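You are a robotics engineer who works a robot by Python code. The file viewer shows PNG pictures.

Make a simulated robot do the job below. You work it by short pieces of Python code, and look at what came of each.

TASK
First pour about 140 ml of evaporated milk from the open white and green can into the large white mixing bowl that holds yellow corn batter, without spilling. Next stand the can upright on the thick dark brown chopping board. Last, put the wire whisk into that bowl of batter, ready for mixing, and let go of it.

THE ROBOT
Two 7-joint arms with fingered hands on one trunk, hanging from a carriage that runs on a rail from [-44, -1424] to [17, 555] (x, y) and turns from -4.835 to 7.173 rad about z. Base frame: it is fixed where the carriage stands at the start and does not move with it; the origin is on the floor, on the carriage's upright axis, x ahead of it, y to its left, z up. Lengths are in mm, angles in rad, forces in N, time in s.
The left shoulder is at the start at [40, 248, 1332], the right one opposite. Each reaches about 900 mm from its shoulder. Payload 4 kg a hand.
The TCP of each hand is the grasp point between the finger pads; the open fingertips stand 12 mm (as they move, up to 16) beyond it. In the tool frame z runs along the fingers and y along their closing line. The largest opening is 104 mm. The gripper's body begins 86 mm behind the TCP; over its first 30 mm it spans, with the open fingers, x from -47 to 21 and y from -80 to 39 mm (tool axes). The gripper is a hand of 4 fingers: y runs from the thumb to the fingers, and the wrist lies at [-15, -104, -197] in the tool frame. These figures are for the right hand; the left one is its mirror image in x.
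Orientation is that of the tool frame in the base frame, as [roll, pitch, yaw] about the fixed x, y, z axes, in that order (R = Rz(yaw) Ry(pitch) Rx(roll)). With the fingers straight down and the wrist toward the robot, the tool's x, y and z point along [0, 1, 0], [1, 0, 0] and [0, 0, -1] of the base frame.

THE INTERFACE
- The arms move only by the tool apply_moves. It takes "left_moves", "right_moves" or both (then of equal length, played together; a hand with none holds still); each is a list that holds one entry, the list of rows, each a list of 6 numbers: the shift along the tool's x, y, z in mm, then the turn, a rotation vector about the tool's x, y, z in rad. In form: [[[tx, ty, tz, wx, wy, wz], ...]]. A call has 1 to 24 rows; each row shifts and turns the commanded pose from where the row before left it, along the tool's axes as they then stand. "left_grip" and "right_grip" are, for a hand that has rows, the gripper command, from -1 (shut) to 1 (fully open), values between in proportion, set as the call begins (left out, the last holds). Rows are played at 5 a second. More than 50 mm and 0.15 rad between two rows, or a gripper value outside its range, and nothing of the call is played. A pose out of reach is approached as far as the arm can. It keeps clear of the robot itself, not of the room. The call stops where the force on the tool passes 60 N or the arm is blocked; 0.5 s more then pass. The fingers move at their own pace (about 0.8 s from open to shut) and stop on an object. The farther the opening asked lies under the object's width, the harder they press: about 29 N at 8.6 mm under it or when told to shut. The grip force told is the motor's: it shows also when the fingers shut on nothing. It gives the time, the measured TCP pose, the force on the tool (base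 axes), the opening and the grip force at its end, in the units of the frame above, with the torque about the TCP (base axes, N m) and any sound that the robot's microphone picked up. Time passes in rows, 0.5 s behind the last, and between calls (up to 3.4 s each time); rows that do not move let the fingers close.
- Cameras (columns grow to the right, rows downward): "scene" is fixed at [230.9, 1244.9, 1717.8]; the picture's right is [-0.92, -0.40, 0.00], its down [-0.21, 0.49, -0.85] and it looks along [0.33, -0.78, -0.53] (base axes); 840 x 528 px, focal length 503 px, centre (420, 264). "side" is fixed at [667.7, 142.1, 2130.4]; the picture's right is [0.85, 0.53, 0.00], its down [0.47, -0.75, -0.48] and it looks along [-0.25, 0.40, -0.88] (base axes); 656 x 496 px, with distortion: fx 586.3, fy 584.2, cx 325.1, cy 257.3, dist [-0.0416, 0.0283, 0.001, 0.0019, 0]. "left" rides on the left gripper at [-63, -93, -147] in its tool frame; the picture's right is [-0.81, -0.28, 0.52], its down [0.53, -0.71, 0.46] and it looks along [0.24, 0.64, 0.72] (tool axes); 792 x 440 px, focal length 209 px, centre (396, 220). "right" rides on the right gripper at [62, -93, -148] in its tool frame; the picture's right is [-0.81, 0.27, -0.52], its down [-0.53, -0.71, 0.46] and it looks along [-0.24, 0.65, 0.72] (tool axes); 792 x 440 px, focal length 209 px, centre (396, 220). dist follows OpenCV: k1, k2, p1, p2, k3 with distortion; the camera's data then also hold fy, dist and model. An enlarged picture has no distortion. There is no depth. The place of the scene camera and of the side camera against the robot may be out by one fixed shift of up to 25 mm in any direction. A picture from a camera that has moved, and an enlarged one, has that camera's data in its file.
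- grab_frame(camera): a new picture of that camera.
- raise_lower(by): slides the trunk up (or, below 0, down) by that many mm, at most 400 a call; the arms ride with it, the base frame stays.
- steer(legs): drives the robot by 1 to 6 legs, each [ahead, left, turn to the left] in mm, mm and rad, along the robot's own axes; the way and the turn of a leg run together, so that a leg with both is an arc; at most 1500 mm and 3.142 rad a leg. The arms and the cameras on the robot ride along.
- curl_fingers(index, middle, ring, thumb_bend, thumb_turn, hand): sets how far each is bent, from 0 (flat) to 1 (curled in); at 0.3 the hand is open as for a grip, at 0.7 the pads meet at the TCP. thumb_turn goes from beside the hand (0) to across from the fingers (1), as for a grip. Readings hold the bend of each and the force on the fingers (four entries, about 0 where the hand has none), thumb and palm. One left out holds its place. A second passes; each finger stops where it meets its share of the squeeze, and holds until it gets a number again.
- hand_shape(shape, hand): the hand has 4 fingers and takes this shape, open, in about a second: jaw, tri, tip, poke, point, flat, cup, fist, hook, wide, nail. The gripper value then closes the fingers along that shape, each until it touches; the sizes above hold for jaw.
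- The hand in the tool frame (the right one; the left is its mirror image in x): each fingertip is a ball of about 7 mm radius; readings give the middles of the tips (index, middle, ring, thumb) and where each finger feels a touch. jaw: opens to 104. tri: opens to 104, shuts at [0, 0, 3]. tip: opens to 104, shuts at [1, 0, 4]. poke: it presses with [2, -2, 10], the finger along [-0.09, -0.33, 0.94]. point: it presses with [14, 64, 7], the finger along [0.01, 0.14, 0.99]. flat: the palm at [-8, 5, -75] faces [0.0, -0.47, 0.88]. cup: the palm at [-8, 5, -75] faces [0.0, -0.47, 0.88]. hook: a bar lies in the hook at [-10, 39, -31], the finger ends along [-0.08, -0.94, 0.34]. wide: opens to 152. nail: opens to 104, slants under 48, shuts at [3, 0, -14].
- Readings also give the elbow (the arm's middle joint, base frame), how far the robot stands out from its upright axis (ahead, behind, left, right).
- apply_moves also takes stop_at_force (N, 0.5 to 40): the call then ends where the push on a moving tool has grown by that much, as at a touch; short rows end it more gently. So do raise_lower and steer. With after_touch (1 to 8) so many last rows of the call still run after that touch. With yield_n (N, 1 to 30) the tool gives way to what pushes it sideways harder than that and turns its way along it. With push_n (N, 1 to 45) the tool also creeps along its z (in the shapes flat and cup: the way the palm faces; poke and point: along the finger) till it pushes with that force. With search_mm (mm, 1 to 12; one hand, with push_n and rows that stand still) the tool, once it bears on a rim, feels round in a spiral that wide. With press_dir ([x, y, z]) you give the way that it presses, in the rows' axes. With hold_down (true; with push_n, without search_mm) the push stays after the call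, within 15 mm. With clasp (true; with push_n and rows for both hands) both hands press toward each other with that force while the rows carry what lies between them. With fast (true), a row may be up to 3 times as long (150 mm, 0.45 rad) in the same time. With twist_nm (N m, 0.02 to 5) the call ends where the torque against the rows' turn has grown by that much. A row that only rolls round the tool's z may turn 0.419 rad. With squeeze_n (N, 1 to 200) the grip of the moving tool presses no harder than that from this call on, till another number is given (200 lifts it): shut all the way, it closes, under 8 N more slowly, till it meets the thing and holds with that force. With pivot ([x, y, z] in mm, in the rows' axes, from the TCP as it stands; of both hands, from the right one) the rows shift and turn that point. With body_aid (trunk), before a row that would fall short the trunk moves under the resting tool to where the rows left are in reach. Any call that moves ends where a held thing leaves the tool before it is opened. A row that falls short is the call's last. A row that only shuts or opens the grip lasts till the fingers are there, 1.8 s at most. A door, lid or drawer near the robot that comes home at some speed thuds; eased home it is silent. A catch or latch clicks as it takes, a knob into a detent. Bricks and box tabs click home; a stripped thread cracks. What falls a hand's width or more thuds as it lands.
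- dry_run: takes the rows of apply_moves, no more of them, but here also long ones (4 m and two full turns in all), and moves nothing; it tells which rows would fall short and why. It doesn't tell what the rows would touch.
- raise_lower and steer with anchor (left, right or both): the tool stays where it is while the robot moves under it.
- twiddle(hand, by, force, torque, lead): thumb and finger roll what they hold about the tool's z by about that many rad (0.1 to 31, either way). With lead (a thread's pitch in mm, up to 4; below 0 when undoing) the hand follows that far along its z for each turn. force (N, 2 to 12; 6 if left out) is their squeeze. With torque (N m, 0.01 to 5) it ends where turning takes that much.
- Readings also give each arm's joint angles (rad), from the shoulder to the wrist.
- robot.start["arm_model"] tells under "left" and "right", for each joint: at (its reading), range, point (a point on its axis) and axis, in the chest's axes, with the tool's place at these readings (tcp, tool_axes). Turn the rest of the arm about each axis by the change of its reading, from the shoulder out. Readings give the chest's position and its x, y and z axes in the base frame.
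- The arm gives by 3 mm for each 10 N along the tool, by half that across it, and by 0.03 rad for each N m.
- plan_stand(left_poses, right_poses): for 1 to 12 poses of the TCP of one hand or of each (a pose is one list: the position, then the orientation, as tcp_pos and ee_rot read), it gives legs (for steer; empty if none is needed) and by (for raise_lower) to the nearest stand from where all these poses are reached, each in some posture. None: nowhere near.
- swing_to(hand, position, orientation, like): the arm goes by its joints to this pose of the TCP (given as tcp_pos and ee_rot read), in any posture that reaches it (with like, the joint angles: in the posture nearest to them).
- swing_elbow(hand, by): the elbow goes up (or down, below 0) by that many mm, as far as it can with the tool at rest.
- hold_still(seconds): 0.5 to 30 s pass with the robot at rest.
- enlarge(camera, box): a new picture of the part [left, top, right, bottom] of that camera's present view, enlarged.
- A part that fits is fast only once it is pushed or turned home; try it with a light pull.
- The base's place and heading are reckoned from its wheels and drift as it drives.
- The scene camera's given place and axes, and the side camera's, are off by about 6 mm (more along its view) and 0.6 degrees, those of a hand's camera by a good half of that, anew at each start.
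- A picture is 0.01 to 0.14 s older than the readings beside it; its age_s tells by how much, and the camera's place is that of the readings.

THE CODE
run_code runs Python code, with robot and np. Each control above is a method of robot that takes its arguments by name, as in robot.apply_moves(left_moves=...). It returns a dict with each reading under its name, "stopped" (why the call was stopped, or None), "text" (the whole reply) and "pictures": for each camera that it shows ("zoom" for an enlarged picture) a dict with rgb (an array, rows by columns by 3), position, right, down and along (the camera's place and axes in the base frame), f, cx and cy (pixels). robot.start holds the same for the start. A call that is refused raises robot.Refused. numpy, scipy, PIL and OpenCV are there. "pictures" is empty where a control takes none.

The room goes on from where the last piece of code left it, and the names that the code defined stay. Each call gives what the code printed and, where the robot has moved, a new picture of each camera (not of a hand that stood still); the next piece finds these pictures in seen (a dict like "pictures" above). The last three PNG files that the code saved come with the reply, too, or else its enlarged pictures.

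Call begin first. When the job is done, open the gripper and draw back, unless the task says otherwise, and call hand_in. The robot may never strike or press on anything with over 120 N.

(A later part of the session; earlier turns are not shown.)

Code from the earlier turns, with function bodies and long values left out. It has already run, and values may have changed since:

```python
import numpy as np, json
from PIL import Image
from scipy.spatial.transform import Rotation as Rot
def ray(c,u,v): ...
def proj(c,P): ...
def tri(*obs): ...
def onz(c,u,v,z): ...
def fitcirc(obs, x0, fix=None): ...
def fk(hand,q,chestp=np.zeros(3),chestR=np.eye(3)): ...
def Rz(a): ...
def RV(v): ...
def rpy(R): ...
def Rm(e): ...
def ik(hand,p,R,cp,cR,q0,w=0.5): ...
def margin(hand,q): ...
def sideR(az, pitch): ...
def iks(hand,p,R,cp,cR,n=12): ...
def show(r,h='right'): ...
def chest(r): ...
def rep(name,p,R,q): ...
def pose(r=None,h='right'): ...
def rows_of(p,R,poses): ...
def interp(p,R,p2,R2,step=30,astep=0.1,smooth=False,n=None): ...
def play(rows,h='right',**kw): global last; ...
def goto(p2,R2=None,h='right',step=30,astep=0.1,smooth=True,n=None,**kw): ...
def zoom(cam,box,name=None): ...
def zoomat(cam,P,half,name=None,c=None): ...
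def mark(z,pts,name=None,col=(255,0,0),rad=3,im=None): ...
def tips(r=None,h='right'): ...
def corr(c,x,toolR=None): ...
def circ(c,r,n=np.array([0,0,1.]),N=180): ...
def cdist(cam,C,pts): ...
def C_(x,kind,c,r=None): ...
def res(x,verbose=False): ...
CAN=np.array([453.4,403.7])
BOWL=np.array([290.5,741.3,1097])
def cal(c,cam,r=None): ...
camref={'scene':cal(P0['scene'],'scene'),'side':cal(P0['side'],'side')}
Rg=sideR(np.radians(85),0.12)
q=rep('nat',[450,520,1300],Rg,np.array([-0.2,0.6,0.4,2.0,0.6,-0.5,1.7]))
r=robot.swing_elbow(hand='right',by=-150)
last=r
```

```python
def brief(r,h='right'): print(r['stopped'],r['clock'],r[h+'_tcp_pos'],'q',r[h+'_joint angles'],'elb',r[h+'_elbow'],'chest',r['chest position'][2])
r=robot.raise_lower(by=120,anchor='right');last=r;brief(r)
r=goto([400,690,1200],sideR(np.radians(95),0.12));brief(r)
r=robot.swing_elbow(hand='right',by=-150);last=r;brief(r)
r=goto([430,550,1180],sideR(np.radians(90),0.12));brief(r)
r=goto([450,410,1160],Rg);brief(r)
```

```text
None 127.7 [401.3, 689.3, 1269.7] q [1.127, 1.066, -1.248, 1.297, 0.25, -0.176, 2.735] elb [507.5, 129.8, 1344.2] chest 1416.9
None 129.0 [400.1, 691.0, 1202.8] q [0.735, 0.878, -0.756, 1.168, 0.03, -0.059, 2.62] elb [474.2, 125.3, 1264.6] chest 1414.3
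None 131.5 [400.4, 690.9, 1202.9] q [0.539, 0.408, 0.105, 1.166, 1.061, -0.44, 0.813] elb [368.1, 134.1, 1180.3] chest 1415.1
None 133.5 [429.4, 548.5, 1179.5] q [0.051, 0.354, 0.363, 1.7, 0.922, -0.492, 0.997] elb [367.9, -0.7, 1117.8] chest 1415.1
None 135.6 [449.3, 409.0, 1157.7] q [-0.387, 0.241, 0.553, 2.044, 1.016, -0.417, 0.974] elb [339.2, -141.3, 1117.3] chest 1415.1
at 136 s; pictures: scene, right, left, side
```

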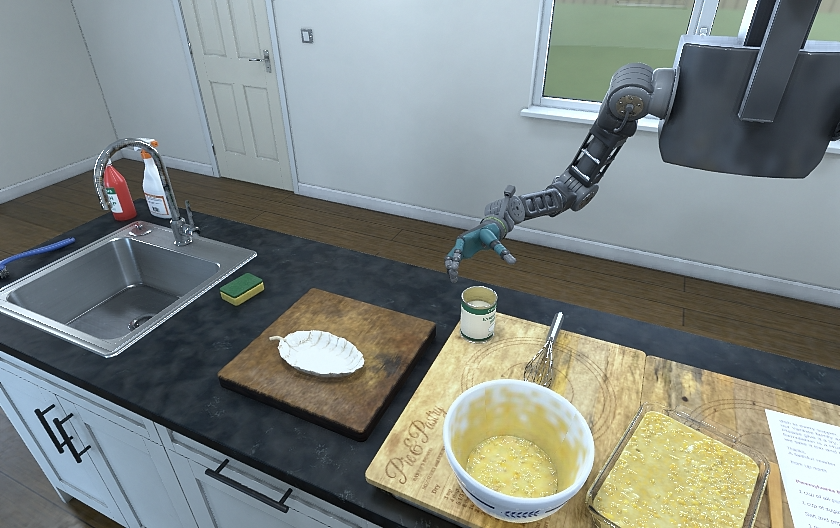

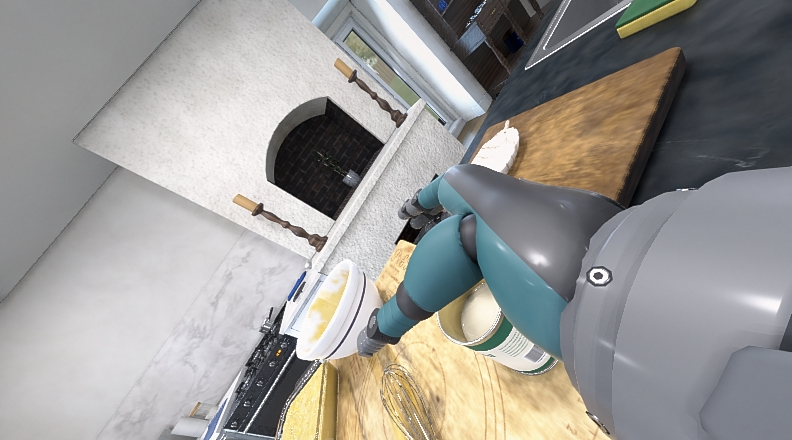

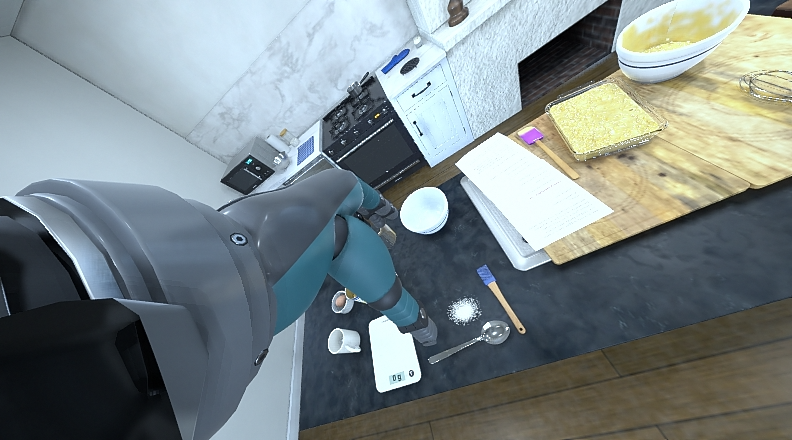

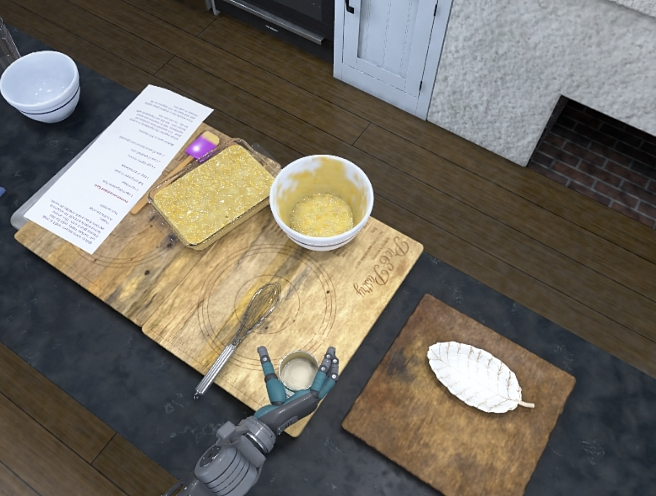

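```python
Rg=sideR(np.radians(85),0.10)
zt=Rg[:,2].copy();zt[2]=0;zt/=np.linalg.norm(zt)
G=np.r_[CAN,1032]+8*zt
print(G)
r=goto(G-45*zt+[0,0,100],Rg);brief(r)
r=goto(G-45*zt+[0,0,5],Rg,step=15,stop_at_force=4);brief(r)
r=goto(G-45*zt,Rg,n=2);show(r)
def ov(cam,P,half,name,curves=[],pts=[]):
    if cam in camref: z=cal(zoomat(cam,P,half),cam)
    else: z=cal(zoomat(cam,P,half),cam)
    im=z['rgb'].copy()
    for C in curves: mark(z,C[::4],None,(255,0,255),0.7,im)
    if len(pts): mark(z,pts,None,(255,0,0),3,im)
    Image.fromarray(im).save(name);return z
cc=[circ([*CAN,1072.8],38.4),circ([*CAN,975],38.4)]
ov('scene',G,50,'a.png',cc,tips());ov('side',G,55,'b.png',cc,tips());ov('right',G,130,'c.png',cc,tips());
```

```text
[ 449.16   410.484 1032.   ]
None 136.7 [472.5, 372.9, 1133.0] q [-0.579, 0.37, 0.545, 1.995, 1.447, -0.22, 0.696] elb [379.9, -184.4, 1149.0] chest 1415.5
None 141.2 [474.2, 373.4, 1035.2] q [-0.394, 0.147, 0.579, 1.716, 1.915, -0.417, -0.061] elb [310.9, -145.0, 1110.3] chest 1415.5
stopped: None clock 142.1
  tcp_pos [472.5, 372.3, 1032.1]
  ee_rot [-2.529, -1.471, 1.512]
  ft_force [0.9, -1.2, -0.1]
  ft_torque [-0.03, 0.0, -0.01]
  width 103.5
  finger_force 0.0
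  finger forces [0.0, 0.1, 0.0, 0.0, 0.1, 0.0]
  bend [0.3, 0.3, 0.3, 0.3, 0.97]
  fingertips [[5.8, 57.6, 3.0], [-11.6, 58.9, 4.2], [-27.6, 60.4, 0.2], [-0.3, -59.1, 2.0]]
  joint angles [-0.393, 0.138, 0.583, 1.71, 1.918, -0.424, -0.075]
  elbow [309.5, -144.5, 1111.8]
  robot x, y, heading [-1.8, -99.2, 1.608]
  chest position [-3.8, -98.0, 1415.5]
  chest axes [[-0.0352, 0.9994, 0.0], [-0.9994, -0.0352, 0.0001], [0.0001, 0.0, 1.0]]
at 142 s; pictures: scene, right, side, a.png, b.png, c.png
```

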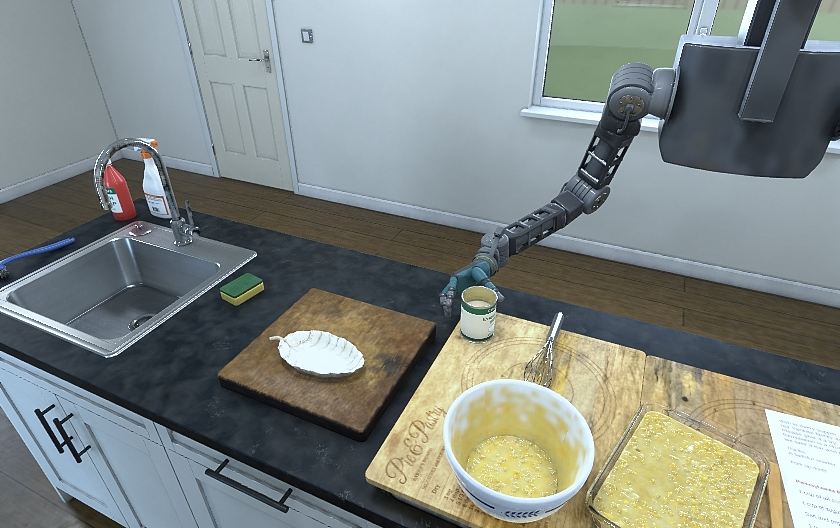

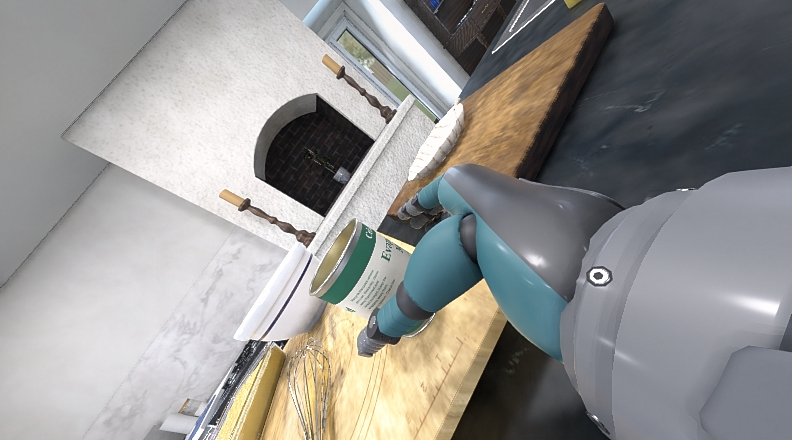

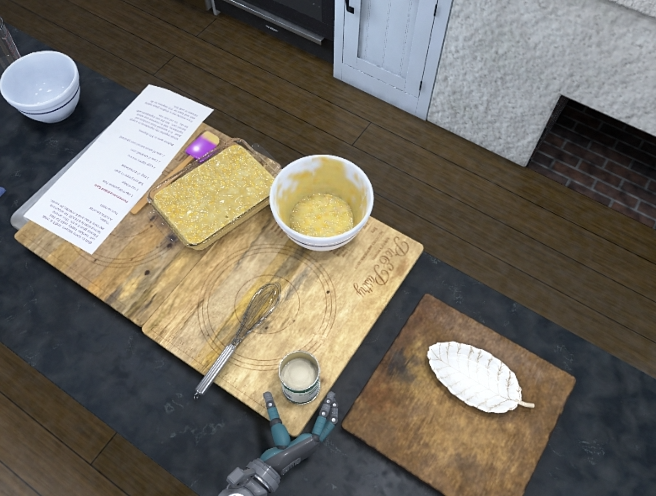

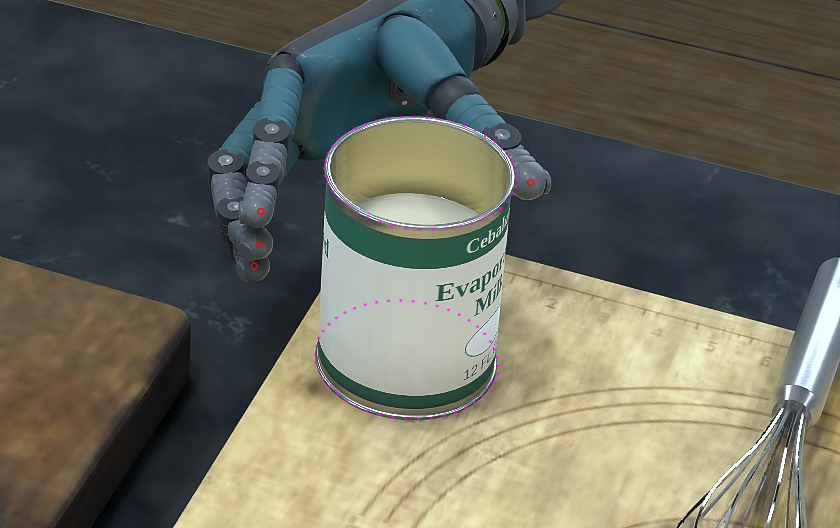

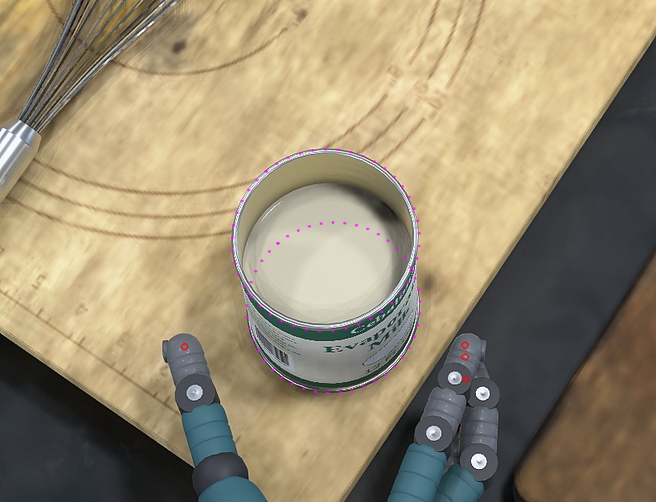

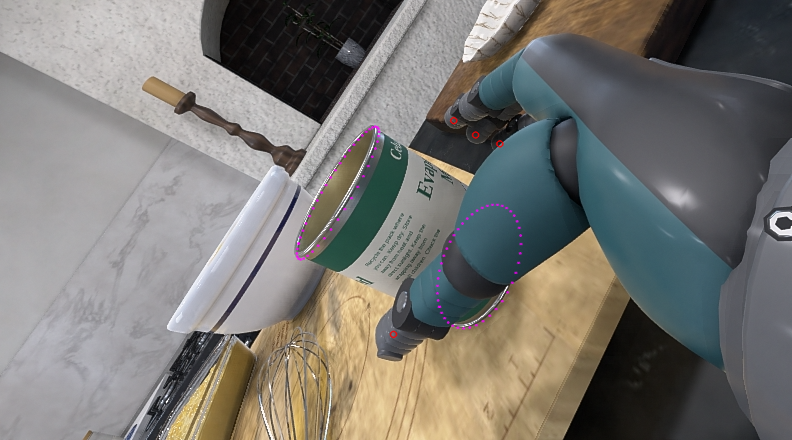

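```python
r=goto(G,Rg,step=10,stop_at_force=3);brief(r)
Z=[0,0,0,0,0,0]
r=play([Z]*2,right_grip=0.75);print(r['right_width'],r['right_fingertips'],r['right_finger forces'])
r=play([Z]*6,right_grip=-1,squeeze_n=6);show(r)
ov('scene',G,50,'a.png',cc,tips());ov('side',G,55,'b.png',cc,tips());ov('right',G,130,'c.png',cc,tips());
print(r['text'][-900:])
```

```text
None 144.6 [448.4, 410.2, 1033.1] q [-0.325, 0.154, 0.499, 1.684, 1.855, -0.347, -0.033] elb [310.4, -124.3, 1106.8] chest 1415.5
91.2 [[6.0, 50.9, 3.9], [-11.3, 52.8, 4.8], [-27.0, 53.6, -0.3], [-0.2, -52.2, 2.7]] [0.0, 0.0, 0.1, 0.1, 0.1, 0.0]
stopped: None clock 147.6
  tcp_pos [448.3, 410.3, 1033.2]
  ee_rot [-2.469, -1.474, 1.458]
  ft_force [-0.6, 1.0, 1.0]
  ft_torque [0.0, -0.03, -0.04]
  width 67.0
  finger_force 5.7
  finger forces [2.7, 2.0, 0.8, 0.1, 5.4, 0.0]
  bend [0.45, 0.44, 0.42, 0.45, 0.99]
  fingertips [[6.5, 40.2, 3.8], [-10.7, 40.4, 3.8], [-27.2, 44.4, -0.1], [0.1, -41.0, 2.7]]
  joint angles [-0.325, 0.154, 0.497, 1.684, 1.855, -0.347, -0.035]
  elbow [314.1, -120.3, 1105.8]
  robot x, y, heading [-1.8, -99.2, 1.608]
  chest position [-3.7, -98.0, 1415.5]
  chest axes [[-0.0353, 0.9994, 0.0001], [-0.9994, -0.0353, 0.0], [0.0, -0.0001, 1.0]]
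-2.469, -1.474, 1.458]
right_ft_force: [-0.6, 1.0, 1.0]
right_mean force: [0.17, 0.42, -0.01]
right_ft_torque: [0.0, -0.03, -0.04]
right_width: 67.0
right_finger_force: 5.7
right_shape: jaw
right_bend: [0.45, 0.44, 0.42, 0.45, 0.99]
right_finger forces: [2.7, 2.0, 0.8, 0.1, 5.4, 0.0]
right_fingertips: [[6.5, 40.2, 3.8], [-10.7, 40.4, 3.8], [-27.2, 44.4, -0.1], [0.1, -41.0, 2.7]]
right_touch: [[6.6, 34.8, 2.6], [-10.7, 36.3, 2.7], [-28.6, 38.5, -0.5], [0.9, -37.1, -3.7]]
right_joint angles: [-0.325, 0.154, 0.497, 1.684, 1.855, -0.347, -0.035]
right_elbow: [314.1, -120.3, 1105.8]
right joints allow a turn about the tool's z of: [0.0, -2.618]
trunk travel left (down, up): [-537.0, 226.0]
robot x, y, heading: [-1.8, -99.2, 1.608]
stands out: [527.0, 109.0, 637.0, 550.0]
chest position: [-3.7, -98.0, 1415.5]
chest axes: [[-0.0353, 0.9994, 0.0001], [-0.9994, -0.0353, 0.0], [0.0, -0.0001, 1.0]]
at 148 s; pictures: scene, right, side, a.png, b.png, c.png
```

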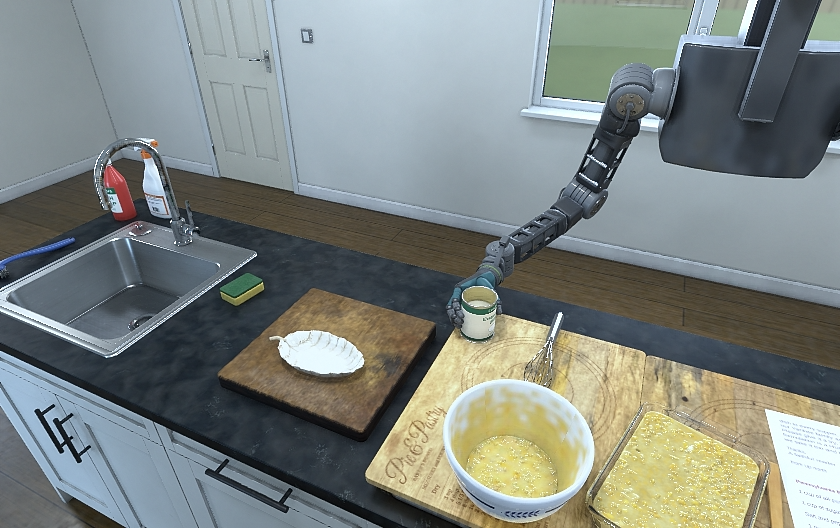

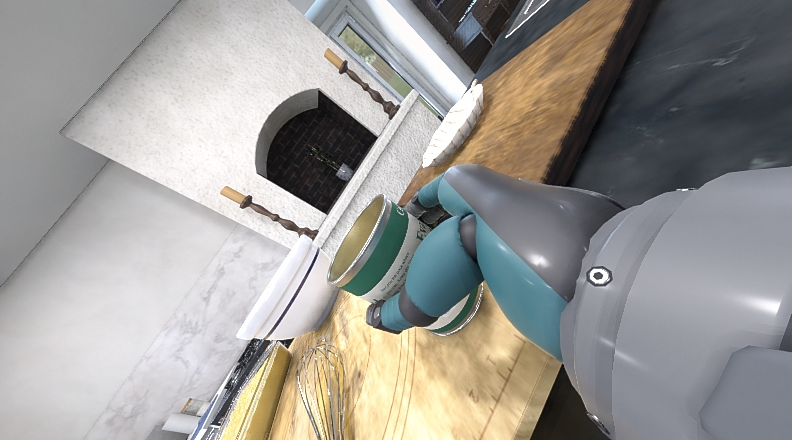

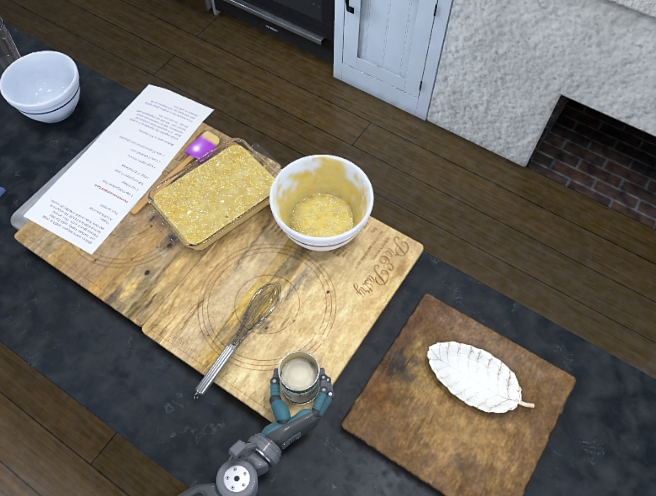

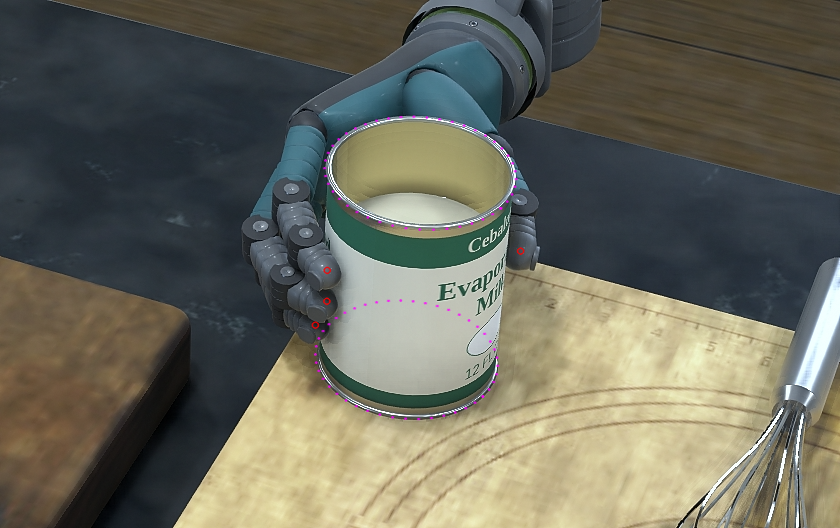

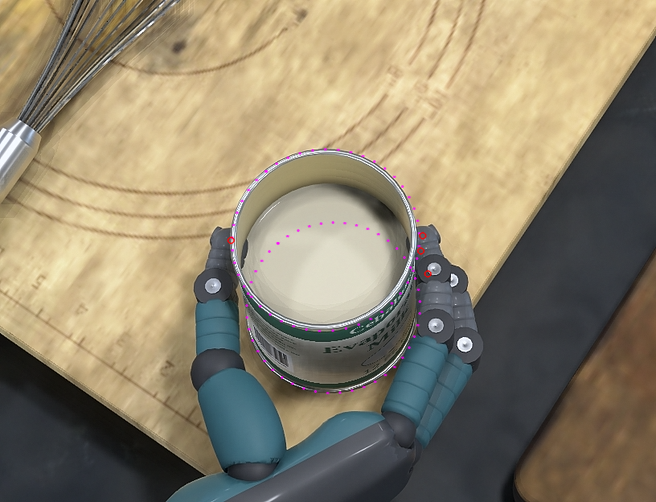

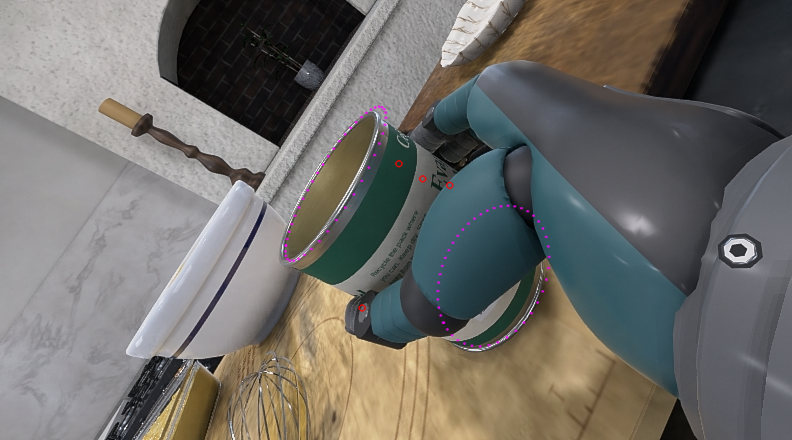

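```python
r=play([Z]*6,right_grip=-1,squeeze_n=18)
def fing(r,h='right'): print(' w',r[h+'_width'],'F',r[h+'_finger_force'],r[h+'_finger forces'],'touch',r.get(h+'_touch'),'mean',r.get(h+'_mean force'))
fing(r)
pG,RG=pose()
r=goto(pG+[0,0,25],RG,step=5);brief(r);fing(r)
r=robot.hold_still(seconds=15);last=r;fing(r);show(r)
canT=dict(top=RG.T@(np.r_[CAN,1072.8]-pG),ax=RG.T@np.array([0,0,1.]))
def cancurves(r=None):
    p,R=pose(r);t=p+R@canT['top'];a=R@canT['ax']
    return [circ(t,38.4,a),circ(t-97.8*a,38.4,a)]
def ov3(half=50):
    P=pose()[0];cc=cancurves()
    return [ov('scene',P,half,'a.png',cc),ov('side',P,half+5,'b.png',cc),ov('right',P,130,'c.png',cc)]
zz=ov3()
```

```text
w 65.0 F 17.9 [9.6, 5.9, 2.6, 0.0, 17.4, 0.0] touch [[5.4, 35.2, 2.7], [-11.0, 36.1, 3.1], [-27.6, 37.8, -1.1], [-1.1, -37.0, -3.6]] mean [-0.22, 0.45, 0.21]
None 150.9 [448.6, 408.8, 1058.4] q [-0.401, 0.271, 0.429, 1.77, 1.855, -0.227, 0.098] elb [347.2, -141.2, 1118.9] chest 1414.8
 w 64.9 F 17.9 [9.9, 5.8, 2.6, 0.0, 17.2, 0.0] touch [[4.6, 35.3, 3.3], [-12.3, 36.7, 2.8], [-28.6, 38.5, -0.6], [0.6, -37.2, -3.3]] mean None
 w 64.7 F 18.5 [9.5, 6.8, 2.9, 0.0, 18.0, 0.0] touch [[6.5, 35.3, 3.1], [-12.1, 36.3, 3.3], [-28.2, 37.6, -1.3], [0.2, -37.5, -4.1]] mean [-0.05, -0.02, -2.99]
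stopped: None clock 165.9
  tcp_pos [448.8, 408.7, 1058.2]
  ee_rot [-2.471, -1.474, 1.459]
  ft_force [0.5, 0.8, -3.1]
  ft_torque [0.03, 0.01, 0.02]
  width 64.7
  finger_force 18.5
  finger forces [9.5, 6.8, 2.9, 0.0, 18.0, 0.0]
  bend [0.45, 0.44, 0.43, 0.45, 0.99]
  fingertips [[5.1, 38.8, 4.5], [-10.7, 40.4, 3.8], [-28.1, 43.1, -0.2], [0.0, -40.3, 2.8]]
  joint angles [-0.401, 0.271, 0.429, 1.768, 1.855, -0.227, 0.096]
  elbow [345.3, -138.4, 1118.9]
  robot x, y, heading [-1.8, -99.2, 1.608]
  chest position [-3.8, -98.2, 1414.7]
  chest axes [[-0.0352, 0.9994, -0.0002], [-0.9994, -0.0352, 0.0002], [0.0002, 0.0002, 1.0]]
at 166 s; pictures: scene, right, side, a.png, b.png, c.png
```

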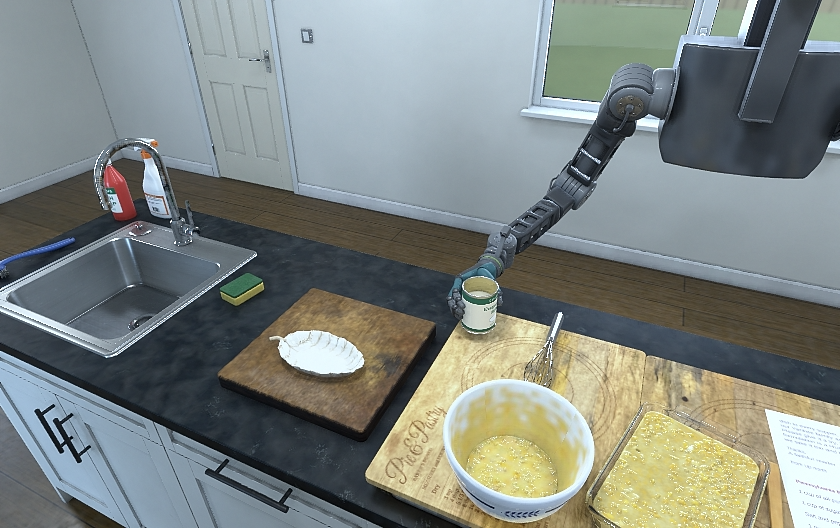

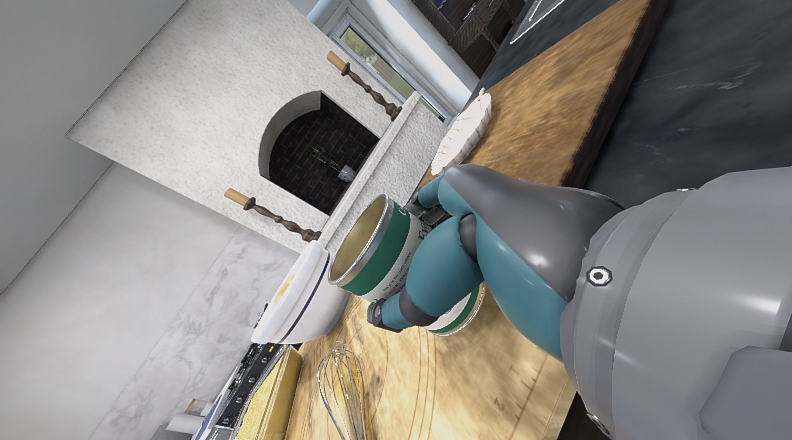

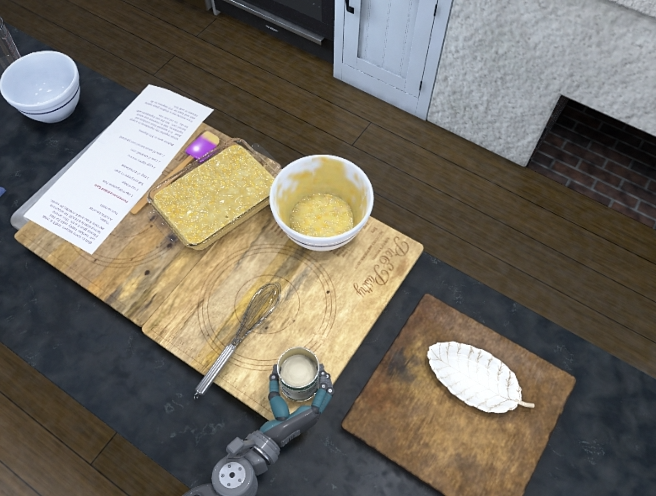

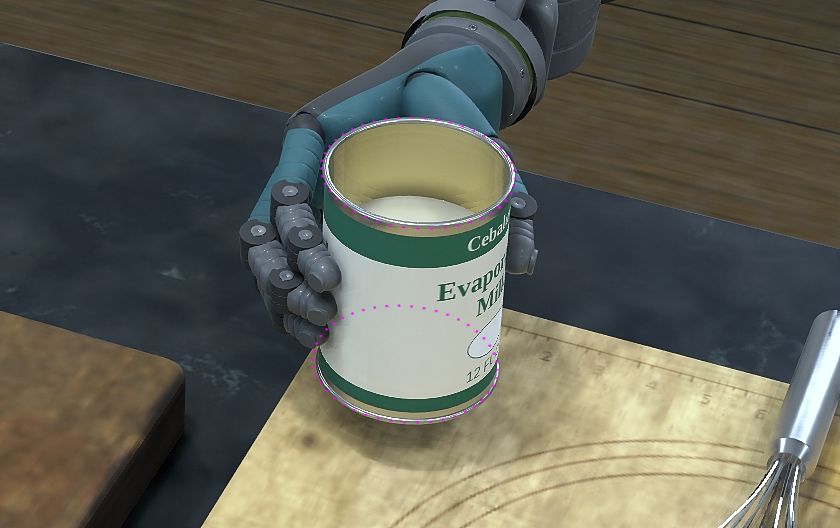

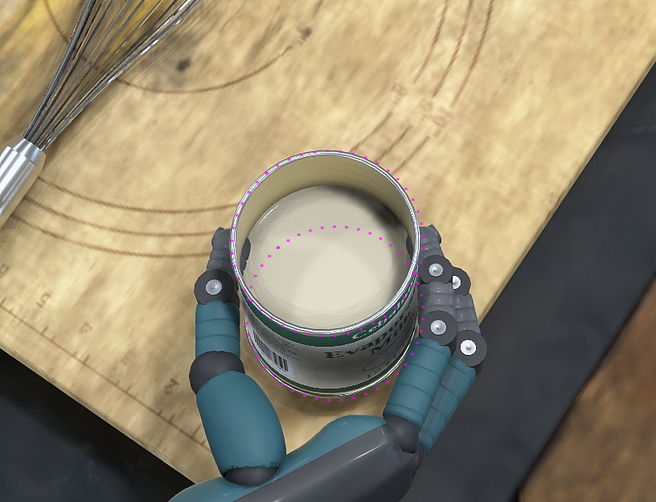

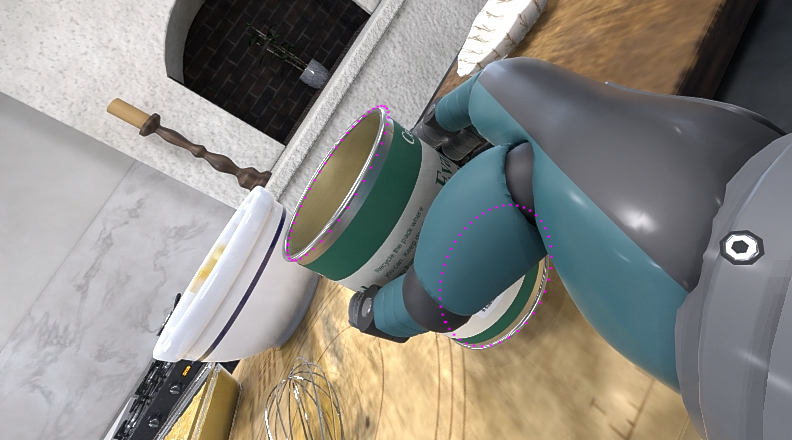

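```python
r=goto([450,430,1190],RG,step=15);brief(r)
W0=[]
for i in range(2):
    r=robot.hold_still(seconds=30);last=r;fing(r);W0.append(r['right_mean force'][2])
def vol(theta,rr=36.4,H=97.):
    x=np.linspace(-rr,rr,2001);h=np.clip(H-(rr-x)*np.tan(np.radians(theta)),0,None)
    return np.trapezoid(2*np.sqrt(np.maximum(rr*rr-x*x,0))*h,x)/1000 if hasattr(np,'trapezoid') else np.trapz(2*np.sqrt(np.maximum(rr*rr-x*x,0))*h,x)/1000
print({t:round(vol(t)) for t in range(42,74,2)})
SPH=[((0,-40,3),9),((0,-43,-16),10),((0,-42,-42),12),((0,-36,-62),16),((-3,-25,-85),17),((6,40,4),9),((8,48,-14),10),((10,50,-38),11),((12,32,-68),12),((-28,44,0),9),((-33,52,-18),10),((-36,50,-40),11),((-35,32,-68),13),
((-32,5,-85),16),((-32,-20,-100),17),((-15,-45,-118),42),((-15,-62,-140),47),((-15,-104,-197),68),((62,-93,-148),30)]
SP=np.array([s[0] for s in SPH],float);SR=np.array([s[1] for s in SPH],float)
def bowl_d(P):
    rho=np.hypot(P[:,0]-BOWL[0],P[:,1]-BOWL[1]);Q=np.stack([rho,P[:,2]],1)
    prof=np.array([[105,1095],[100,1075],[88,1045],[74,1010],[55,976]]);best=np.full(len(P),1e9)
    for a,b in zip(prof[:-1],prof[1:]):
        t=np.clip((Q-a)@(b-a)/((b-a)@(b-a)),0,1);best=np.minimum(best,np.linalg.norm(Q-(a+t[:,None]*(b-a)),axis=1))
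    return best-6
AZD=np.radians(178);dP=np.array([np.cos(AZD),np.sin(AZD),0]);axP=np.cross([0,0,1],dP)
R0=Rz(np.radians(15))@RG
def pourpose(theta,zl,past=5):
    lipT=canT['top']+37.5*(R0.T@dP)
    R=RV(axP*np.radians(theta))@R0
    L=np.r_[BOWL[:2],zl]+past*dP
    return L-R@lipT,R
def clear(p,R):
    d1=bowl_d(SP@R.T+p)-SR
    t=p+R@canT['top'];a=R@canT['ax'];C=np.vstack([circ(t-s*a,38.4,a,36) for s in np.linspace(0,99,8)])
    return round(d1.min()),int(d1.argmin()),round(bowl_d(C).min())
cp,cR=chest(last);q=np.array(last['right_joint angles'])
for th in [0,20,35,45,55,62,68,75]:
    print(th,[(zl,clear(*pourpose(th,zl))) for zl in (1140,1155,1170,1190,1220)])
for th in [0,35,68]: q=rep('t%d'%th,*pourpose(th,1160 if th else 1220),q)
zz=ov3()
```

```text
None 169.1 [451.5, 432.0, 1189.7] q [-0.771, 1.042, 0.38, 2.047, 2.323, 0.37, 0.323] elb [532.3, -128.6, 1285.3] chest 1414.7
 w 65.2 F 18.0 [10.3, 5.3, 3.1, 0.0, 17.7, 0.1] touch [[5.3, 34.6, 3.5], [-11.1, 36.1, 3.4], [-27.8, 37.8, -0.5], [0.9, -35.4, -3.9]] mean [-0.03, 0.02, -3.0]
 w 63.5 F 18.4 [10.2, 6.1, 2.8, 0.1, 17.9, 0.0] touch [[6.0, 35.0, 3.0], [-11.3, 36.2, 2.9], [-28.1, 36.6, -1.4], [-0.1, -37.7, -4.6]] mean [0.03, 0.03, -2.97]
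{42: 267, 44: 257, 46: 247, 48: 235, 50: 223, 52: 210, 54: 195, 56: 180, 58: 165, 60: 150, 62: 135, 64: 121, 66: 108, 68: 95, 70: 82, 72: 70}
0 [(1140, (-16, 12, 8)), (1155, (-20, 13, 14)), (1170, (-13, 12, 20)), (1190, (5, 12, 26)), (1220, (35, 11, 37))]
20 [(1140, (-9, 10, -6)), (1155, (3, 10, -3)), (1170, (17, 10, 3)), (1190, (37, 10, 21)), (1220, (67, 10, 47))]
35 [(1140, (11, 9, -6)), (1155, (25, 9, 3)), (1170, (39, 9, 15)), (1190, (59, 9, 31)), (1220, (88, 9, 56))]
45 [(1140, (25, 9, 0)), (1155, (39, 9, 10)), (1170, (54, 9, 21)), (1190, (74, 9, 36)), (1220, (104, 9, 61))]
55 [(1140, (40, 9, 5)), (1155, (55, 9, 15)), (1170, (70, 9, 26)), (1190, (86, 1, 42)), (1220, (111, 0, 68))]
62 [(1140, (52, 9, 9)), (1155, (62, 1, 19)), (1170, (73, 1, 30)), (1190, (89, 0, 47)), (1220, (114, 0, 75))]
68 [(1140, (54, 1, 13)), (1155, (65, 1, 23)), (1170, (77, 1, 35)), (1190, (91, 0, 54)), (1220, (116, 0, 83))]
75 [(1140, (58, 1, 18)), (1155, (69, 1, 31)), (1170, (79, 0, 45)), (1190, (94, 0, 64)), (1220, (119, 0, 94))]
t0 [ 0.786  0.468 -0.413  0.832  1.887 -0.186  0.285] err 0.1 elb [ 370.  184. 1226.] wr [ 389.  534. 1186.] m 0.80
t35 [ 0.768  0.436 -0.313  0.863  1.023 -0.232  0.454] err 0.2 elb [ 363.  183. 1220.] wr [ 389.  534. 1196.] m 0.83
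t68 [ 0.75   0.36  -0.193  1.043  0.265 -0.425  0.509] err 0.1 elb [ 344.  185. 1211.] wr [ 351.  535. 1250.] m 0.76
at 229 s; pictures: scene, right, side, a.png, b.png, c.png
```

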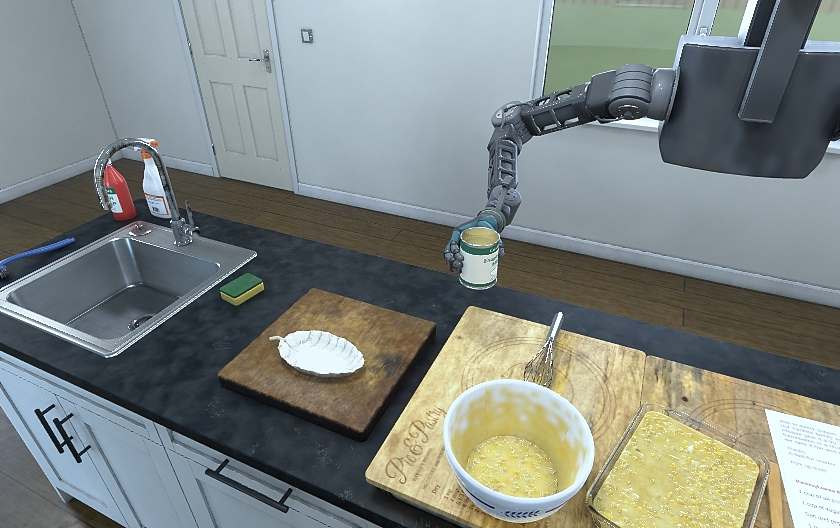

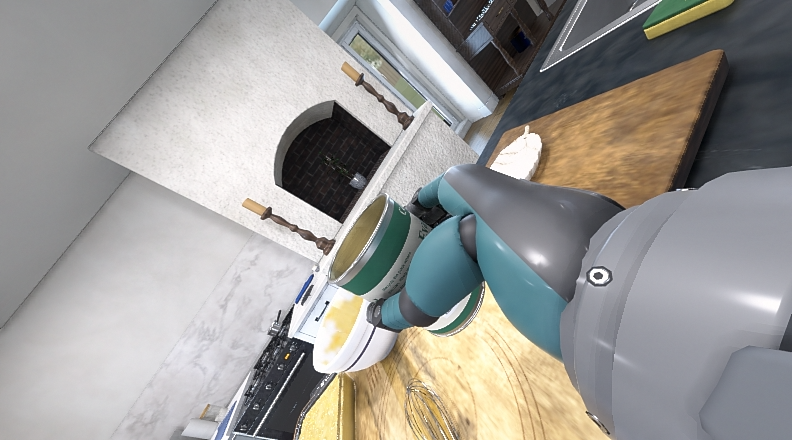

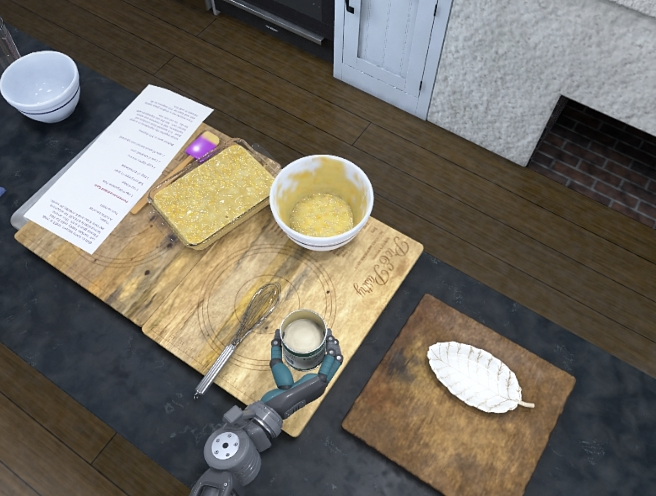

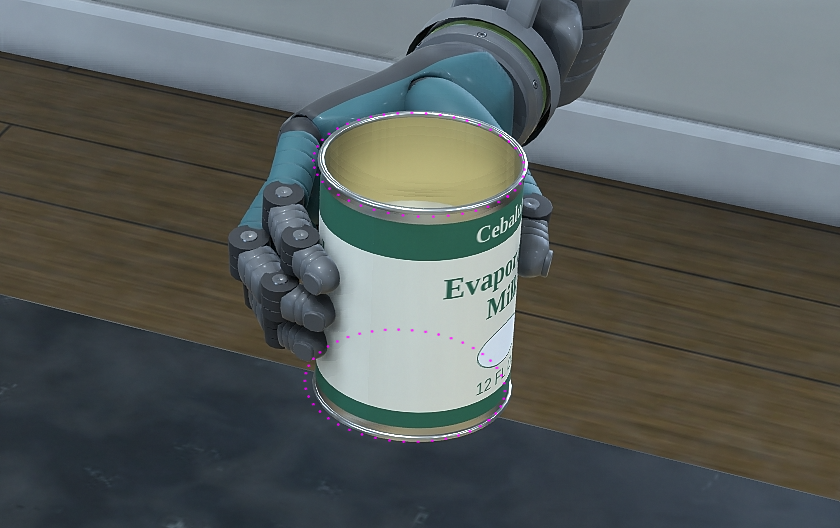

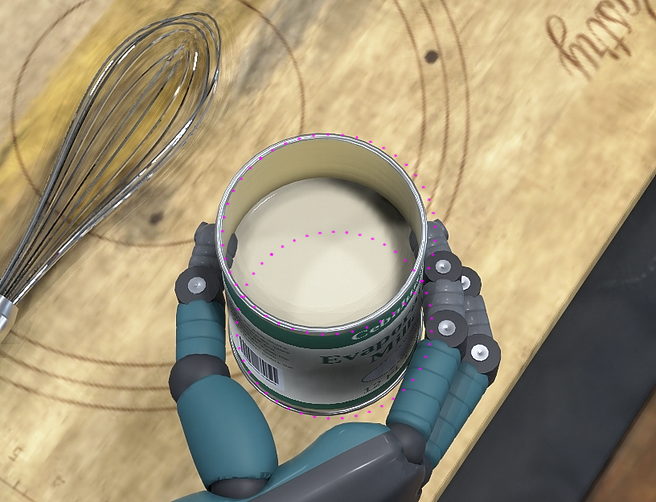

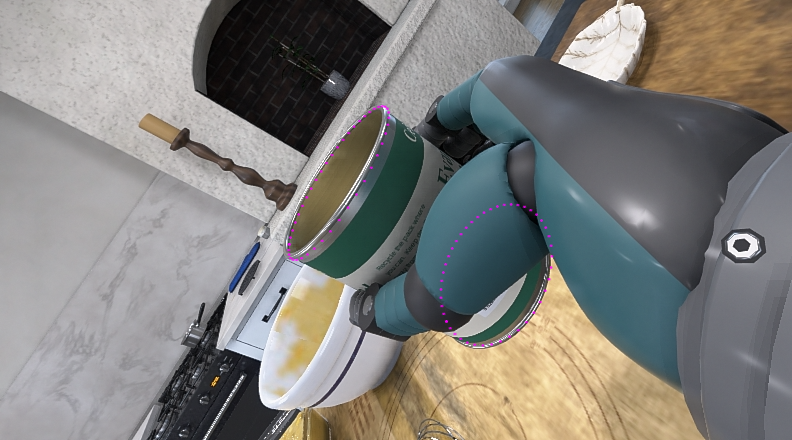

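```python
r=goto(*pourpose(0,1232),n=24);brief(r)
def zlip(th): return float(np.interp(th,[0,20,35,45,55,68],[1232,1200,1178,1166,1157,1150]))
TH=0.
def tilt(th,n,smooth=True,extra=0):
    global TH
    s=np.arange(1,n+1)/n
    if smooth:s=3*s**2-2*s**3
    p,R=pose();pn,Rn=pourpose(TH,zlip(TH))
    poses=[]
    for t in s:
        a=TH+(th-TH)*t;p2,R2=pourpose(a,zlip(a))
        poses.append((p2+(p-pn)*(1-t),RV(Rot.from_matrix(R@Rn.T).as_rotvec()*(1-t))@R2))
    r=play(rows_of(p,R,poses)+[Z]*extra);TH=th
    a=pose()[1]@canT['ax'];print('tilt %.1f'%np.degrees(np.arccos(a[2])),'clear',clear(*pose()),end=' ');brief(r)
    return r
r=tilt(35,20);fing(r)
def ovb(half=95):
    P=np.r_[BOWL[:2],1110]+[20,0,0];cc=cancurves()+[circ(BOWL,110)]
    return [ov('scene',P,half,'a.png',cc),ov('side',P+[0,0,20],half*0.75,'b.png',cc),ov('right',pose()[0],150,'c.png',cc)]
zz=ovb()
```

```text
None 234.4 [314.0, 743.8, 1193.7] q [0.864, 0.588, -0.717, 0.874, 2.405, -0.08, 0.044] elb [399.6, 184.8, 1251.1] chest 1415.3
tilt 35.0 clear (46, 9, 20) None 238.7 [334.3, 745.5, 1162.8] q [1.161, 0.73, -1.407, 0.902, 2.423, 0.143, -0.035] elb [430.6, 201.3, 1314.8] chest 1415.3
 w 61.7 F 17.9 [10.6, 6.2, 2.5, 0.0, 19.2, 0.0] touch [[5.1, 34.6, 3.0], [-12.6, 35.8, 3.0], [-27.8, 36.8, -0.8], [0.0, -35.5, -3.9]] mean None
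at 239 s; pictures: scene, right, side, a.png, b.png, c.png
```

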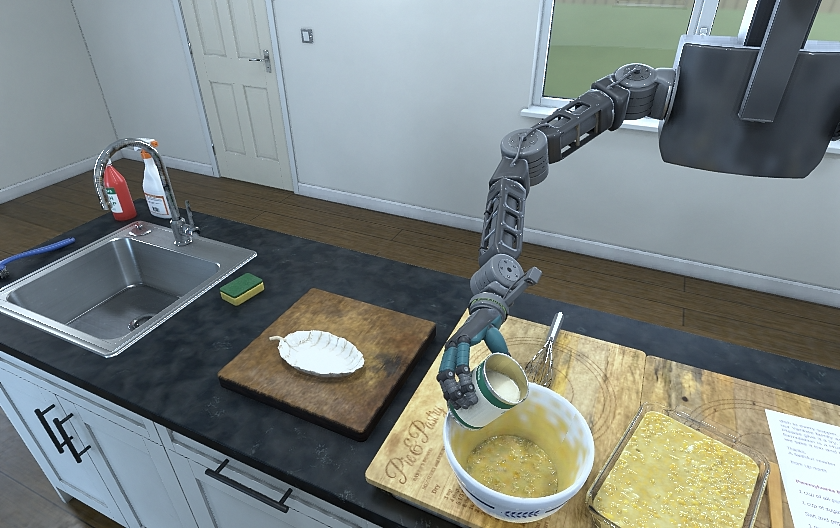

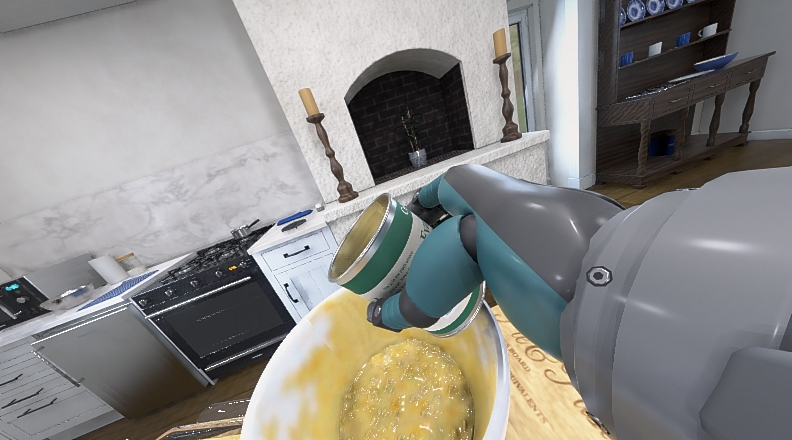

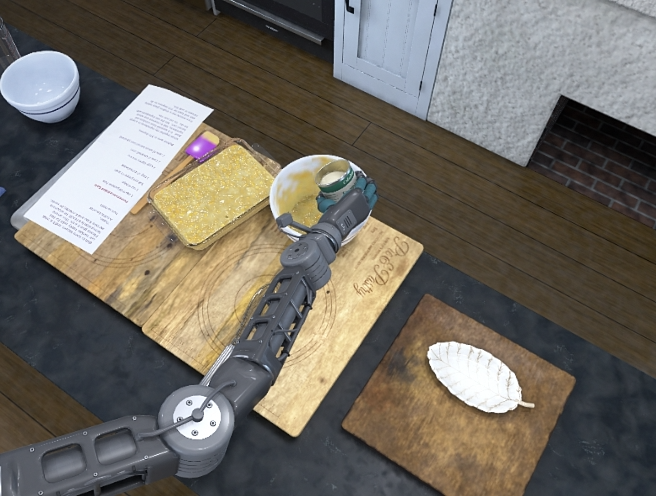

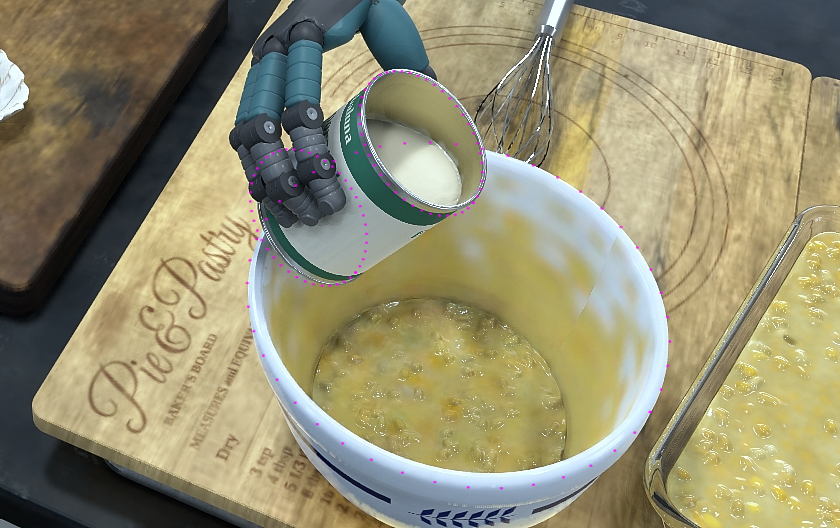

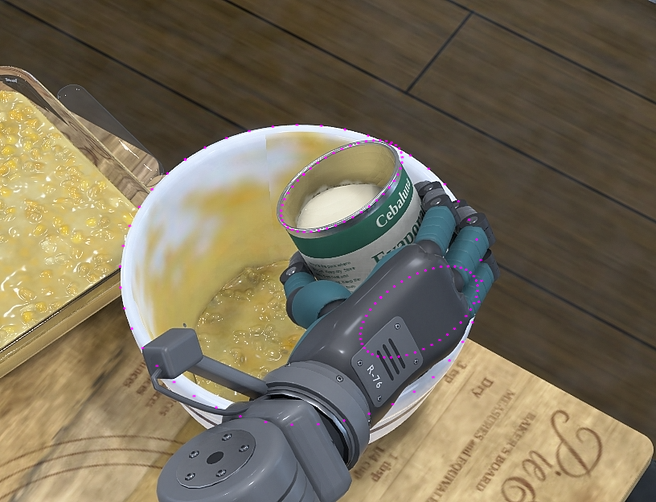

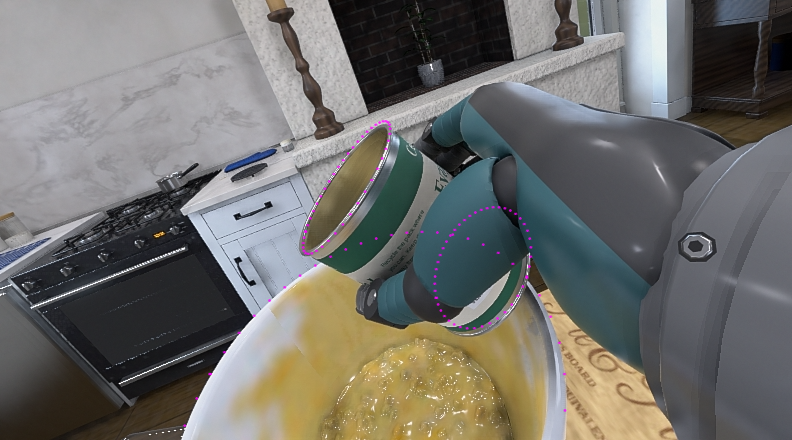

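```python
def weigh(s=20):
    global last
    r=robot.hold_still(seconds=s);last=r;print('  mean',r['right_mean force']);return r['right_mean force'][2]
w35=weigh(20)
r=tilt(57,14,extra=1)
pics=r['pictures']
z1=zoomat('scene',np.r_[BOWL[:2],1110]+[20,0,0],95,'a.png')
Image.fromarray(pics['right']['rgb']).save('b.png')
r=tilt(42,7)
w1=weigh(25);fing(last)
print('poured ml',(w1+2.985)/9.81e-3/1.06)
z2=zoomat('scene',np.r_[BOWL[:2],1110]+[20,0,0],95,'c.png')
```

```text
mean [0.01, 0.0, -2.96]
tilt 57.2 clear (60, 9, 17) None 262.4 [335.8, 744.3, 1160.5] q [1.415, 0.726, -1.874, 0.984, 2.756, 0.326, -0.396] elb [427.1, 212.4, 1368.2] chest 1415.3
Traceback (most recent call last):
  File "code23", line 9, in <module>
    Image.fromarray(pics['right']['rgb']).save('b.png')
                    ~~~~^^^^^^^^^
KeyError: 'right'
at 263 s; pictures: scene, right, side, a.png
```

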